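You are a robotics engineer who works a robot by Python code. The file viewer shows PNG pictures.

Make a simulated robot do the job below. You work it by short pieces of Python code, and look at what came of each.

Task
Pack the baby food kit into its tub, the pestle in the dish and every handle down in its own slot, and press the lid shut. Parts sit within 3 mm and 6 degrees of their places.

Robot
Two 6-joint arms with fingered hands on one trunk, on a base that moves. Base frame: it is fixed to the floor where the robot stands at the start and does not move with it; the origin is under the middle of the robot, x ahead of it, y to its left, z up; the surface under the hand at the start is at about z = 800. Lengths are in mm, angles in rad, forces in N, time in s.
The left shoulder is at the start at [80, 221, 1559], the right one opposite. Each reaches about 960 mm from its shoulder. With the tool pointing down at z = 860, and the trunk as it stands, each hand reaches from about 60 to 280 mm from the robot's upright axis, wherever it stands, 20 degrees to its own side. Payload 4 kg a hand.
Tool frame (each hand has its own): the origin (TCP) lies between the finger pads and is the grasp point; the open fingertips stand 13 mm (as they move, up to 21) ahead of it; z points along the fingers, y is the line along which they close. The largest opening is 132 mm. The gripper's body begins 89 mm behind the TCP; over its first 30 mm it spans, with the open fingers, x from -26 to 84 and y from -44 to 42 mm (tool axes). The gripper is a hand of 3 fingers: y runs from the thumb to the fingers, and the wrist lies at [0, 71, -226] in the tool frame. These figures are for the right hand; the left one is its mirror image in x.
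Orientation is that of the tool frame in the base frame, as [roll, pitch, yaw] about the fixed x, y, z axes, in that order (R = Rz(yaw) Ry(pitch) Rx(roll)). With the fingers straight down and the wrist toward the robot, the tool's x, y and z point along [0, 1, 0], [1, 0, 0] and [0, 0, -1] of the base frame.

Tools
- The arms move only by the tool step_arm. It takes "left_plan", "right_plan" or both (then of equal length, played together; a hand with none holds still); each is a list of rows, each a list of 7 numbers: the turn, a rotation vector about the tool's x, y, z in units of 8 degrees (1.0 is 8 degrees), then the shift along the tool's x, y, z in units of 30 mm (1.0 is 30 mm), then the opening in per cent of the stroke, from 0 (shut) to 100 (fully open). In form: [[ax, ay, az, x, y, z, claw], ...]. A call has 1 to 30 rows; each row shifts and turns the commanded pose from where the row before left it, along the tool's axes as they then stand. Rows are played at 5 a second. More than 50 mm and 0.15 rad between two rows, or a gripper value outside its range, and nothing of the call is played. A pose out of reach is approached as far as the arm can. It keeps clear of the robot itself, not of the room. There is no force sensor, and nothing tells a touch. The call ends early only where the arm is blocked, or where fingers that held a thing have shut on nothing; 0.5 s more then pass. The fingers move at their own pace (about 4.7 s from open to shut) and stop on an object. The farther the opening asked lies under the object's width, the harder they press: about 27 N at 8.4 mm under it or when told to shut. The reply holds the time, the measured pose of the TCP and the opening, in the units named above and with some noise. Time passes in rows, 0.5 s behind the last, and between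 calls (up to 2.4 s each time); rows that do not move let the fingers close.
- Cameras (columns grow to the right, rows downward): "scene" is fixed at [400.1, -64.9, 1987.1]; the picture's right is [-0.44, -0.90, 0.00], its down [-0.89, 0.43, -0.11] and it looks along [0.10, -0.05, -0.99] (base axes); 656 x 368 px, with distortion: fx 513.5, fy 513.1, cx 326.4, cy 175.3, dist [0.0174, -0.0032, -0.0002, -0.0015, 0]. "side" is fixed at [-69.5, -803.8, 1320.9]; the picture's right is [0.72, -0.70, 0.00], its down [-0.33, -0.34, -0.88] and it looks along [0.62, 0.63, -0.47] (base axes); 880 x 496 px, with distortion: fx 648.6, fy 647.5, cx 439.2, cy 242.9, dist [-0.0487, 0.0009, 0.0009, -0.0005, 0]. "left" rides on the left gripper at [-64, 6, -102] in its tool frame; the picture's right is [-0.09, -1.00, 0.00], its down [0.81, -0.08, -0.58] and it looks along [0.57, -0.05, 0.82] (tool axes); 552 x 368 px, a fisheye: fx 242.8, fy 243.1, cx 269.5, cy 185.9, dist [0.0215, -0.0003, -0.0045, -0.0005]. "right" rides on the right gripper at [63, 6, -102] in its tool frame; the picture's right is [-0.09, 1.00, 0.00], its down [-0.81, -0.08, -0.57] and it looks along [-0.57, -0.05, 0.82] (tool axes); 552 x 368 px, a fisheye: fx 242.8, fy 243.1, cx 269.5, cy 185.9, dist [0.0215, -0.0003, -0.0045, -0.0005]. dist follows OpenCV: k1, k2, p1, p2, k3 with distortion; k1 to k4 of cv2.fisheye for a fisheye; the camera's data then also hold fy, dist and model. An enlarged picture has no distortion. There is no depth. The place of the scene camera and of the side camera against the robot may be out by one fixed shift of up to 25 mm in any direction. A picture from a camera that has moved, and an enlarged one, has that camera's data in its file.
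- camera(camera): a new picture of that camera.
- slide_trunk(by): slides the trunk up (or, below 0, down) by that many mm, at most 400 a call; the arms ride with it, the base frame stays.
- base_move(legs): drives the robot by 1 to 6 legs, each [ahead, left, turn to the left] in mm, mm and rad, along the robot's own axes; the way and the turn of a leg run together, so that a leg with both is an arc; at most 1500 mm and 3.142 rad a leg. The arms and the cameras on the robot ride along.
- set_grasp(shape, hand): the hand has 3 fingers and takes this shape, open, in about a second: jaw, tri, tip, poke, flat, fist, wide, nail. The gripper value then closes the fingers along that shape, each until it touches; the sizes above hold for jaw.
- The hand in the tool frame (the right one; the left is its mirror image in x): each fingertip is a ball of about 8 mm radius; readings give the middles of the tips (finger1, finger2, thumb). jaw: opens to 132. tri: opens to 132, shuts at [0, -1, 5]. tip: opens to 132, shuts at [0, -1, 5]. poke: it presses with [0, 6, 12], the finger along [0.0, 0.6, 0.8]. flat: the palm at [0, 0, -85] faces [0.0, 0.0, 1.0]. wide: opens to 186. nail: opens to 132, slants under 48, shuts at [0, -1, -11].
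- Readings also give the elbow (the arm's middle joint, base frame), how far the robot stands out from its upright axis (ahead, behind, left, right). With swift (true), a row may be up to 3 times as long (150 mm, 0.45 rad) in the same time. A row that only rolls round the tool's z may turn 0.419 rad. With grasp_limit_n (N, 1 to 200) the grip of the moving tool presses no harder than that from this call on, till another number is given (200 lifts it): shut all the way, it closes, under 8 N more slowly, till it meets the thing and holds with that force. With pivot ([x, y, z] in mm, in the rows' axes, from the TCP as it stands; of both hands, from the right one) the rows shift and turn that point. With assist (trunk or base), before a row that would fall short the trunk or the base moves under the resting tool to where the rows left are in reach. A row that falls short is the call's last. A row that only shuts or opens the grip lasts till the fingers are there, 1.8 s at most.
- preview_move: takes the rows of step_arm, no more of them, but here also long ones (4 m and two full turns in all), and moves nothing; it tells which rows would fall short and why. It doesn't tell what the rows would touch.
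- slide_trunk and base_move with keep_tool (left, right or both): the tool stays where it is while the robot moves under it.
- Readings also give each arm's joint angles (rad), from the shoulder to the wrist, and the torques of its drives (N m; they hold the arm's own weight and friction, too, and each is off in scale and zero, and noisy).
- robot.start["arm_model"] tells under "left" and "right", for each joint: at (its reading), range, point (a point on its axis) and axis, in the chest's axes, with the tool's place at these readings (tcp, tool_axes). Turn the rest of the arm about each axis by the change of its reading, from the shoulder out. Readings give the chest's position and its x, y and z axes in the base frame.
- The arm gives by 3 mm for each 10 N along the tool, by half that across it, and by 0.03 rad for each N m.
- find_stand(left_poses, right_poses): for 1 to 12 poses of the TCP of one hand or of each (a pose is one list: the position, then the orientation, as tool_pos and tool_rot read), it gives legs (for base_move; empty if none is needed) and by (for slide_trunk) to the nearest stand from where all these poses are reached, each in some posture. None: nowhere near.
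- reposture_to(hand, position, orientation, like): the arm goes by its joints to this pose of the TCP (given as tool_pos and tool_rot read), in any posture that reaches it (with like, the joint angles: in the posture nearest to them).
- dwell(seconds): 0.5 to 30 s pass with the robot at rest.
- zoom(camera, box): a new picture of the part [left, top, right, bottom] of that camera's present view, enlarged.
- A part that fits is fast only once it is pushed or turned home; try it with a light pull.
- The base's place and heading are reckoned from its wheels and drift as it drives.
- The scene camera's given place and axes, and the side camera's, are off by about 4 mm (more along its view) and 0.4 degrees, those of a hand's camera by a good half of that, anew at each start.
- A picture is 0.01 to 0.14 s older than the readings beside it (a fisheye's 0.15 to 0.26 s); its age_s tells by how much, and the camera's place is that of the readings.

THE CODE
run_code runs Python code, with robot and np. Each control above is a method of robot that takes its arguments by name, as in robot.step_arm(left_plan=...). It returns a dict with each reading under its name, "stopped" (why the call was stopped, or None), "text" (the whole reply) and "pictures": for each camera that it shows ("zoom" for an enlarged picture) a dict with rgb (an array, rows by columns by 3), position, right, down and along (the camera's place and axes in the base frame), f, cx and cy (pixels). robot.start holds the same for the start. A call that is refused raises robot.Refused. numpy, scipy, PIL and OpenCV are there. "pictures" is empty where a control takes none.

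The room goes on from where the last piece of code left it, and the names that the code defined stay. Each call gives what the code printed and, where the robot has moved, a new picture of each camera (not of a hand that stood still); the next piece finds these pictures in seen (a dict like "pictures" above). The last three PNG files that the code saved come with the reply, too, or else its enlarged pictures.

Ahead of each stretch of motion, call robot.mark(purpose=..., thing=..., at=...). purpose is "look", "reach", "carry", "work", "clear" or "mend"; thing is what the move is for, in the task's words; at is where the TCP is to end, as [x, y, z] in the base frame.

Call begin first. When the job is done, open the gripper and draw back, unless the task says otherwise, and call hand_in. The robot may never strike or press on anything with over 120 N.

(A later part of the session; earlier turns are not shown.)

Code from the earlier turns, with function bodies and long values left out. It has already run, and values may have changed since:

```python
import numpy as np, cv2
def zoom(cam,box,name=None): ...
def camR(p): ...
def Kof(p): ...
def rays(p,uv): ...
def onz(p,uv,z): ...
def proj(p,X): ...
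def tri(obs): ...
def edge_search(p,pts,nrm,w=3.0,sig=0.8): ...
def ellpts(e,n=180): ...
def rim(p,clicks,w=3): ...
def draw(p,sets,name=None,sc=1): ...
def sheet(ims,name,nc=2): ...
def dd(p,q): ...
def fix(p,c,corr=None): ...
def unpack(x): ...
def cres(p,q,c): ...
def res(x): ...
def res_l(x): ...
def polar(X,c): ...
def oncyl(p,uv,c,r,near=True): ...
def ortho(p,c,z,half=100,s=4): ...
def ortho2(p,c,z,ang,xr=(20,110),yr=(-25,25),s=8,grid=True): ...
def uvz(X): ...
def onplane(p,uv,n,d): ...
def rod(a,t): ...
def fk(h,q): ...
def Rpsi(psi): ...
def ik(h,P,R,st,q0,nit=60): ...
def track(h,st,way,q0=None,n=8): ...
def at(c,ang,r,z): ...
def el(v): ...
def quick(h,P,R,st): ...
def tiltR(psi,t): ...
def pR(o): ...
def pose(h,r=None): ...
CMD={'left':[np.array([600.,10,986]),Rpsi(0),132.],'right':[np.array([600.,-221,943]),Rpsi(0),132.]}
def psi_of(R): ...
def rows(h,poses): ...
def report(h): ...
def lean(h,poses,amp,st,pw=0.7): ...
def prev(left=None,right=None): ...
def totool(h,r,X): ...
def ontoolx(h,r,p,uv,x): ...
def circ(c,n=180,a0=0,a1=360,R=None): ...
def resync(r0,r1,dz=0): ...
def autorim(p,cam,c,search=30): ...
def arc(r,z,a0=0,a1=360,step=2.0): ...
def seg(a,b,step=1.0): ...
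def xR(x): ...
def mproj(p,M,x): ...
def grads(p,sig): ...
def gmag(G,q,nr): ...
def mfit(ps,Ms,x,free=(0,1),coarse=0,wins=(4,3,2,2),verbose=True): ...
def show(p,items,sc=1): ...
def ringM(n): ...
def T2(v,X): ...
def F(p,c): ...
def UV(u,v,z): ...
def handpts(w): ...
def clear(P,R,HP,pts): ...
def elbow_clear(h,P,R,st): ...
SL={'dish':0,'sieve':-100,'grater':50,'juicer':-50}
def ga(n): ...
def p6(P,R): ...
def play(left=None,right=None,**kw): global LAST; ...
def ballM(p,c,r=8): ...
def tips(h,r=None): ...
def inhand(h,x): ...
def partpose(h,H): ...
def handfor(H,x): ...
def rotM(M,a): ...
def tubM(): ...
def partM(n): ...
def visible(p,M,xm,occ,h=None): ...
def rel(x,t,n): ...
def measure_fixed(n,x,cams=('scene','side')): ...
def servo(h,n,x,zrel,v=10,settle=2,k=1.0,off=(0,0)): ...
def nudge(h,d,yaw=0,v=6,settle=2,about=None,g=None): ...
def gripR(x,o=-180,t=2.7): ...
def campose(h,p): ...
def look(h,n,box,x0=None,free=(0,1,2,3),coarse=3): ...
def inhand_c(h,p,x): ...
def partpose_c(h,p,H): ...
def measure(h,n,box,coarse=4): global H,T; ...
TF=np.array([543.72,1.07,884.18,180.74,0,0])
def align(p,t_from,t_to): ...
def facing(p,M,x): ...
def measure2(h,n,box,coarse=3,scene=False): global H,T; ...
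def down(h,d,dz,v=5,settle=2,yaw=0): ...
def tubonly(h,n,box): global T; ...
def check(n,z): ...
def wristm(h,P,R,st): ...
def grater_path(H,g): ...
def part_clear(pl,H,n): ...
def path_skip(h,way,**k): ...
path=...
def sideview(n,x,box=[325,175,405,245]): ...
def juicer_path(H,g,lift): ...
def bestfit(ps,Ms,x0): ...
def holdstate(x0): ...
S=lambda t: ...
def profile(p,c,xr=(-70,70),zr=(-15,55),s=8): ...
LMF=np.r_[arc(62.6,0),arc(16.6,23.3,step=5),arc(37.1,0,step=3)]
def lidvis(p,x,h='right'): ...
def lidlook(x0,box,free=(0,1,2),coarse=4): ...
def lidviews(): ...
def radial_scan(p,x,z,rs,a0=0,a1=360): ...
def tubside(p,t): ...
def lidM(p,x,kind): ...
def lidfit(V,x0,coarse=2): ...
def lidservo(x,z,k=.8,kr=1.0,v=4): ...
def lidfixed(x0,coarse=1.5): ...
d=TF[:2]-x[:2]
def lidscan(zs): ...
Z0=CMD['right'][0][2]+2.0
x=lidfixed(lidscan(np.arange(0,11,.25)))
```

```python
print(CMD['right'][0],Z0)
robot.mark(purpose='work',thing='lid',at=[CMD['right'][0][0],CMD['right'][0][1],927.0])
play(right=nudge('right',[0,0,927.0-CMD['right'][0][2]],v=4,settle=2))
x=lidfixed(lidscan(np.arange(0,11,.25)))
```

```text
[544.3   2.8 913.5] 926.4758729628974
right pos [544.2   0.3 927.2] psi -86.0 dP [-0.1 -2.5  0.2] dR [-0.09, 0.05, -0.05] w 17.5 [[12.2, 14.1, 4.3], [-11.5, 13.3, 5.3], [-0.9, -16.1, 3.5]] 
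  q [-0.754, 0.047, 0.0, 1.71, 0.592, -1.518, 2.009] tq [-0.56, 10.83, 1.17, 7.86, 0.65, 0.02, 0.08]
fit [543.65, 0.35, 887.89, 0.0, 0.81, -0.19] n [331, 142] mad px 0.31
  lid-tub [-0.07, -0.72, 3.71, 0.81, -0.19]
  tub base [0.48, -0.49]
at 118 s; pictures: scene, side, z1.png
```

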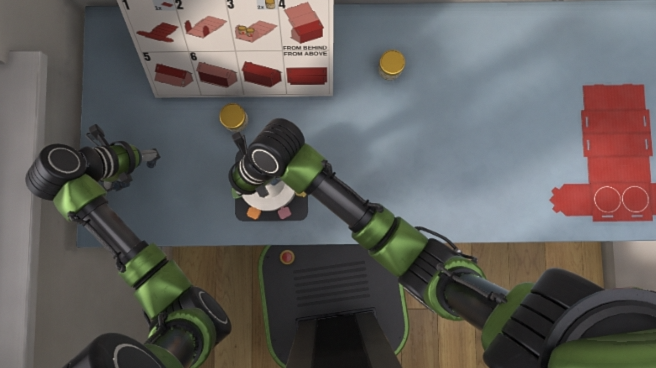

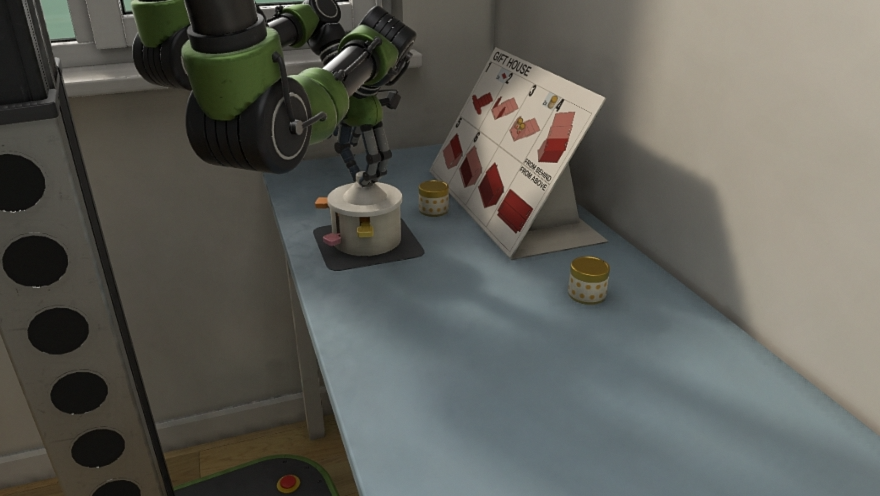

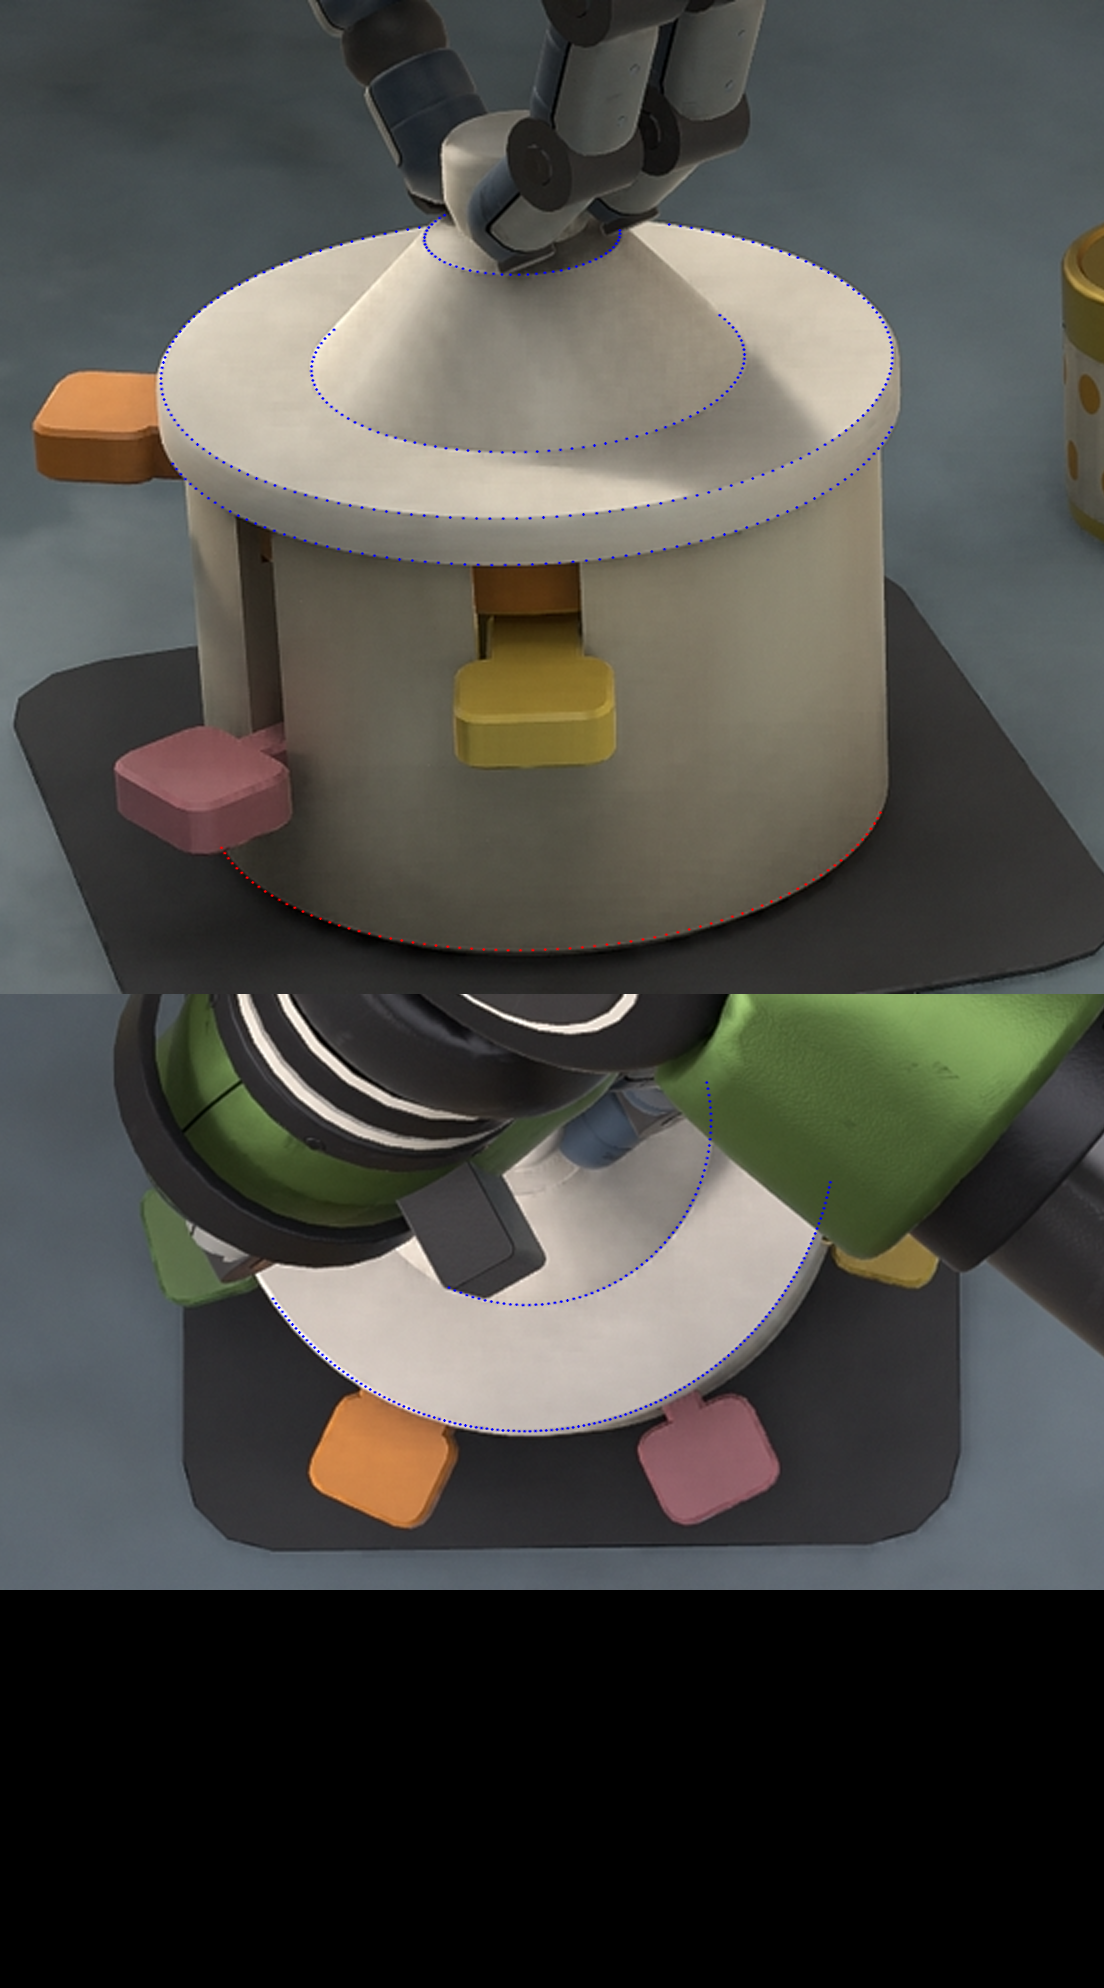

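```python
Pc,Rc,g=CMD['right']; Pd=Pc+[0,0.5,-3.2]; Pe=np.array([520,-170,985.])
robot.mark(purpose='clear',thing='lid',at=Pe.tolist())
play(right=[((Pc+Pd)/2,Rc,0),(Pd,Rc,0),(Pd,Rc,0),(Pd,Rc,42)])
pl=path('right',[(Pd+[0,0,50],Rc,52),(Pe,Rc,75)],v=26,blend=25)
play(right=pl+[pl[-1]])
ps=F(zoom('side',[305,165,415,262]),'side'); pc=F(zoom('scene',[222,140,316,225]),'scene')
y=np.r_[TF[:2],TF[2]+3,0,0,0]; y=mfit([ps,pc],[lidM(ps,y,'side'),LMF],y,free=(0,1,2,4,5),coarse=1.5); print('lid',(y-TF)[[0,1,2,4,5]].round(2).tolist())
B=facing(ps,arc(60.1,-80),TF); print('tub base',(mfit([ps],B,TF,free=(0,1),verbose=False)-TF)[:2].round(2).tolist())
items=[]
for n,z in [('dish',-47.3),('sieve',-33),('grater',-20),('juicer',-7)]:
    zz=(0 if n=='dish' else -2)-1; M=np.r_[seg((69.5,13,zz),(80.5,13,zz)),seg((69.5,-13,zz),(80.5,-13,zz)),seg((86,-8,zz),(86,8,zz))]
    items.append((M,TF+[0,0,z,SL[n],0,0]))
sheet([show(pc,items,2),show(ps,items,2)[:,300:1612]],'z1',1)
```

```text
right pos [545.1   0.7 924.4] psi -86.0 dP [ 0.8 -2.6  0.6] dR [-0.04, 0.11, -0.05] w 41.3 [[12.3, 29.2, 5.0], [-11.6, 29.0, 4.9], [-0.4, -29.1, 4.7]] 
  q [-0.754, 0.047, 0.0, 1.703, 0.593, -1.515, 2.005] tq [-0.46, 8.03, 1.5, 4.51, 0.51, 0.04, -0.08]
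right pos [ 520.2 -173.1  985.1] psi -86.0 dP [ 0.2 -3.1  0.1] dR [0.01, 0.17, -0.06] w 74.0 [[12.1, 45.3, 4.7], [-11.7, 44.9, 4.7], [0.4, -45.3, 3.8]] 
  q [-0.304, -0.099, 0.0, 2.042, 0.684, -1.927, 1.768] tq [0.22, 4.79, 1.71, 4.75, 0.43, -0.2, -0.12]
fit [543.93, 1.43, 887.18, 0.0, 0.15, -0.21] n [348, 319] mad px 0.41
lid [0.21, 0.36, 3.0, 0.15, -0.21]
tub base [0.04, -0.04]
at 123 s; pictures: scene, right, side, z1.png
```

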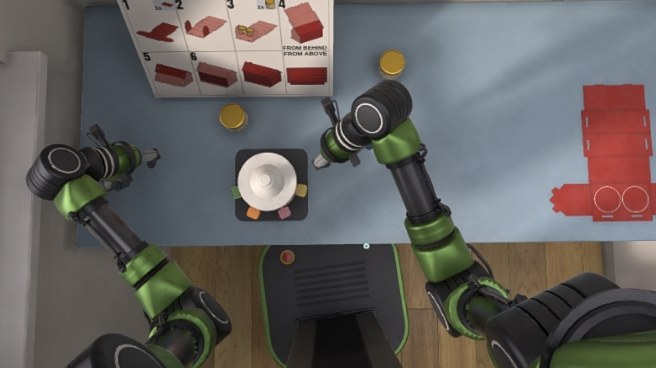

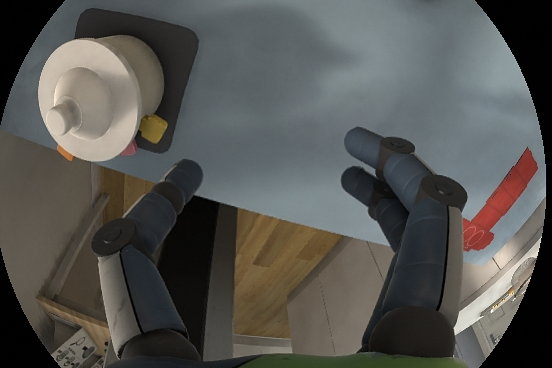

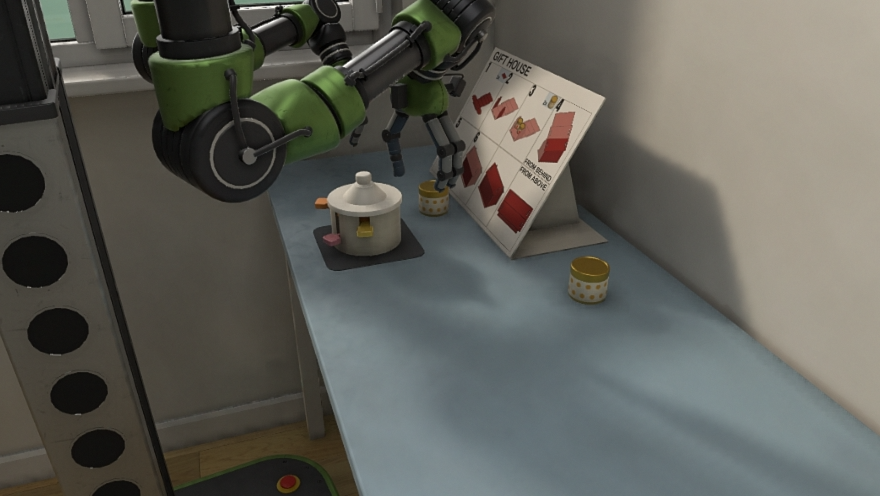

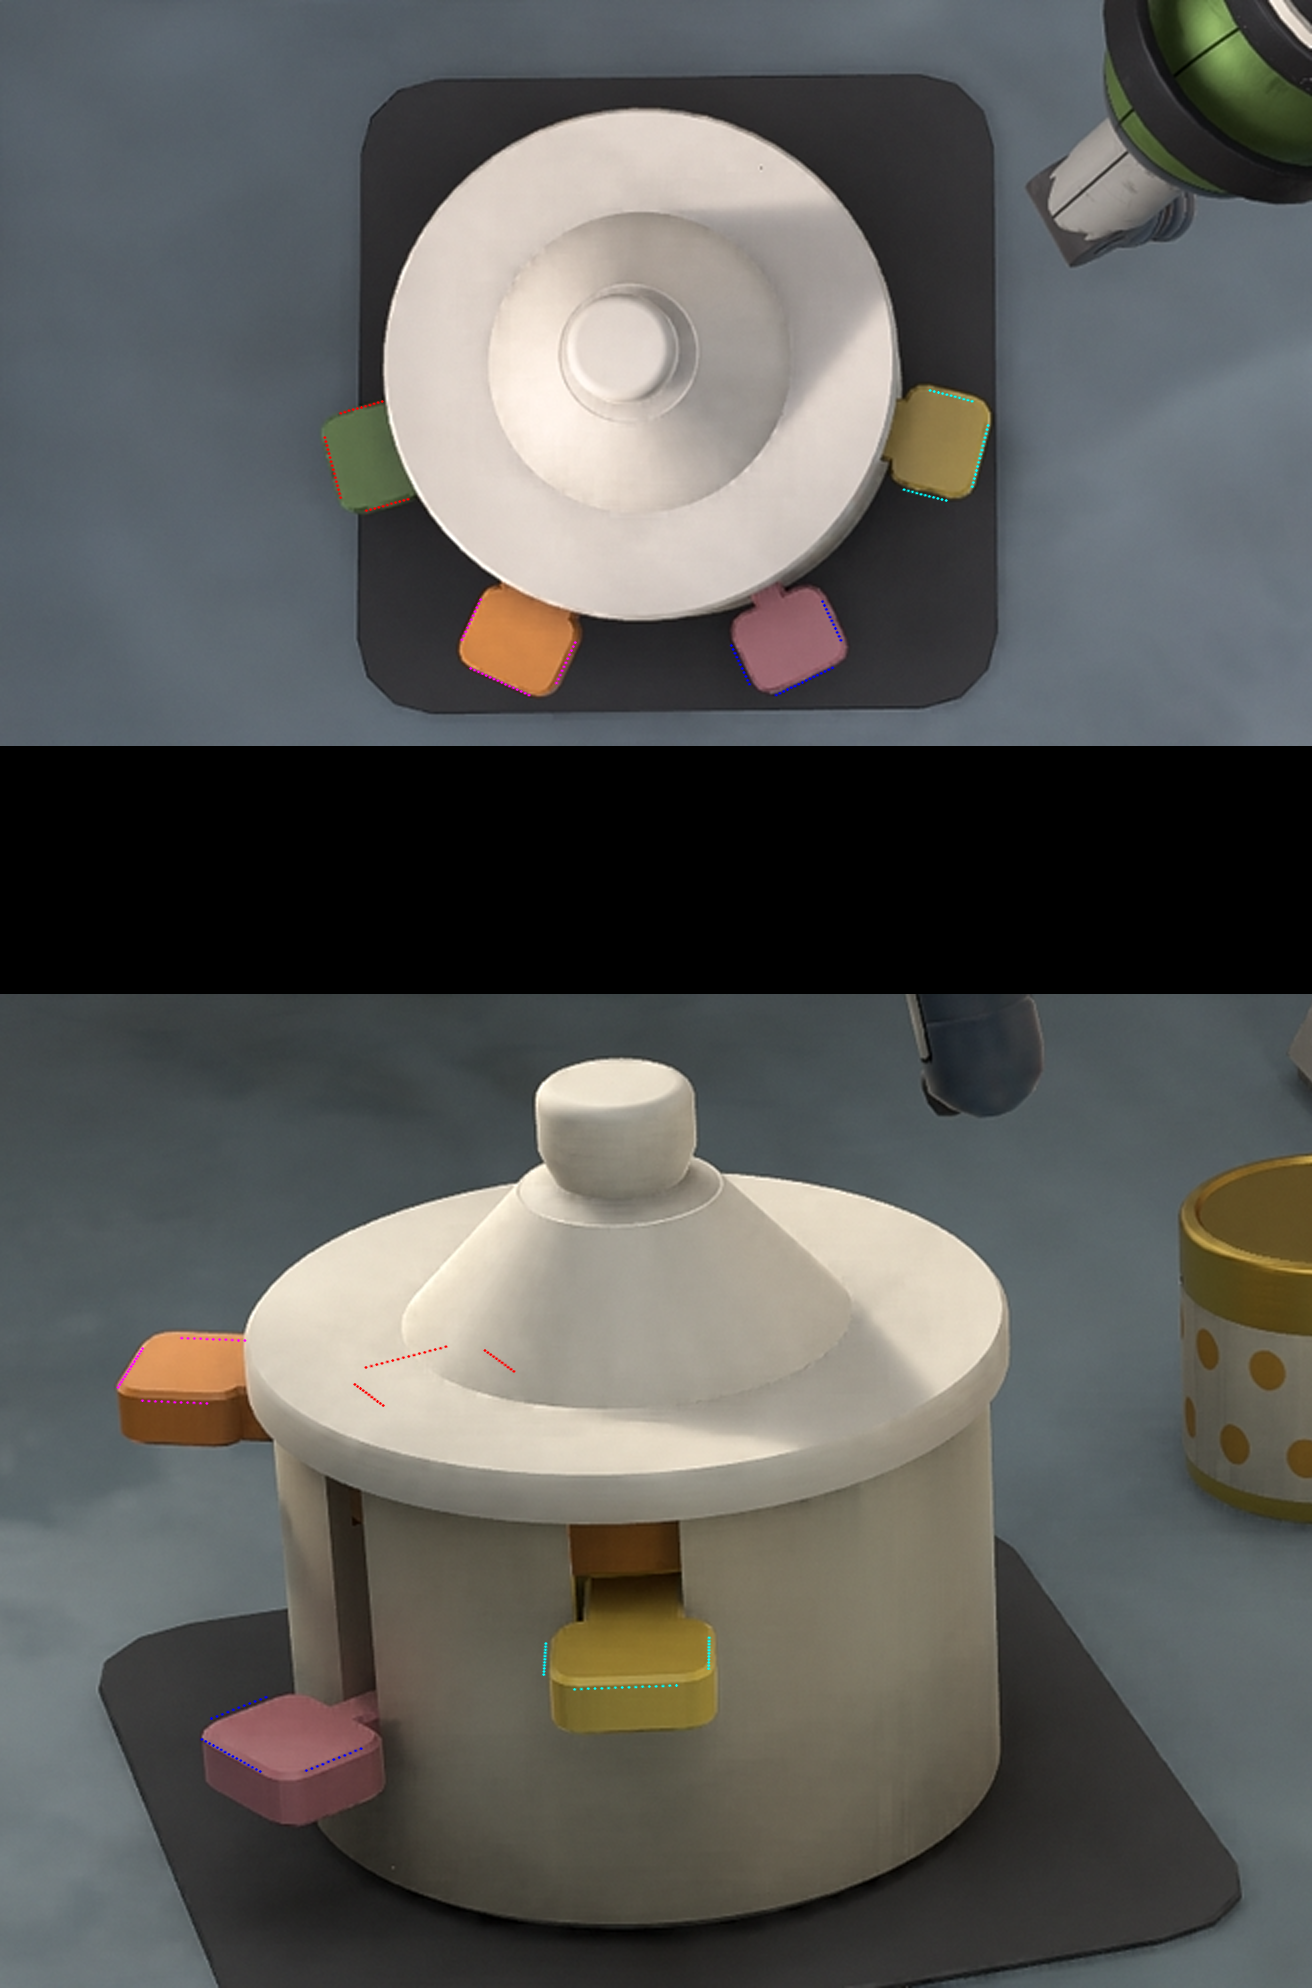

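Request:
hand_in()

```text
Handed in.
```

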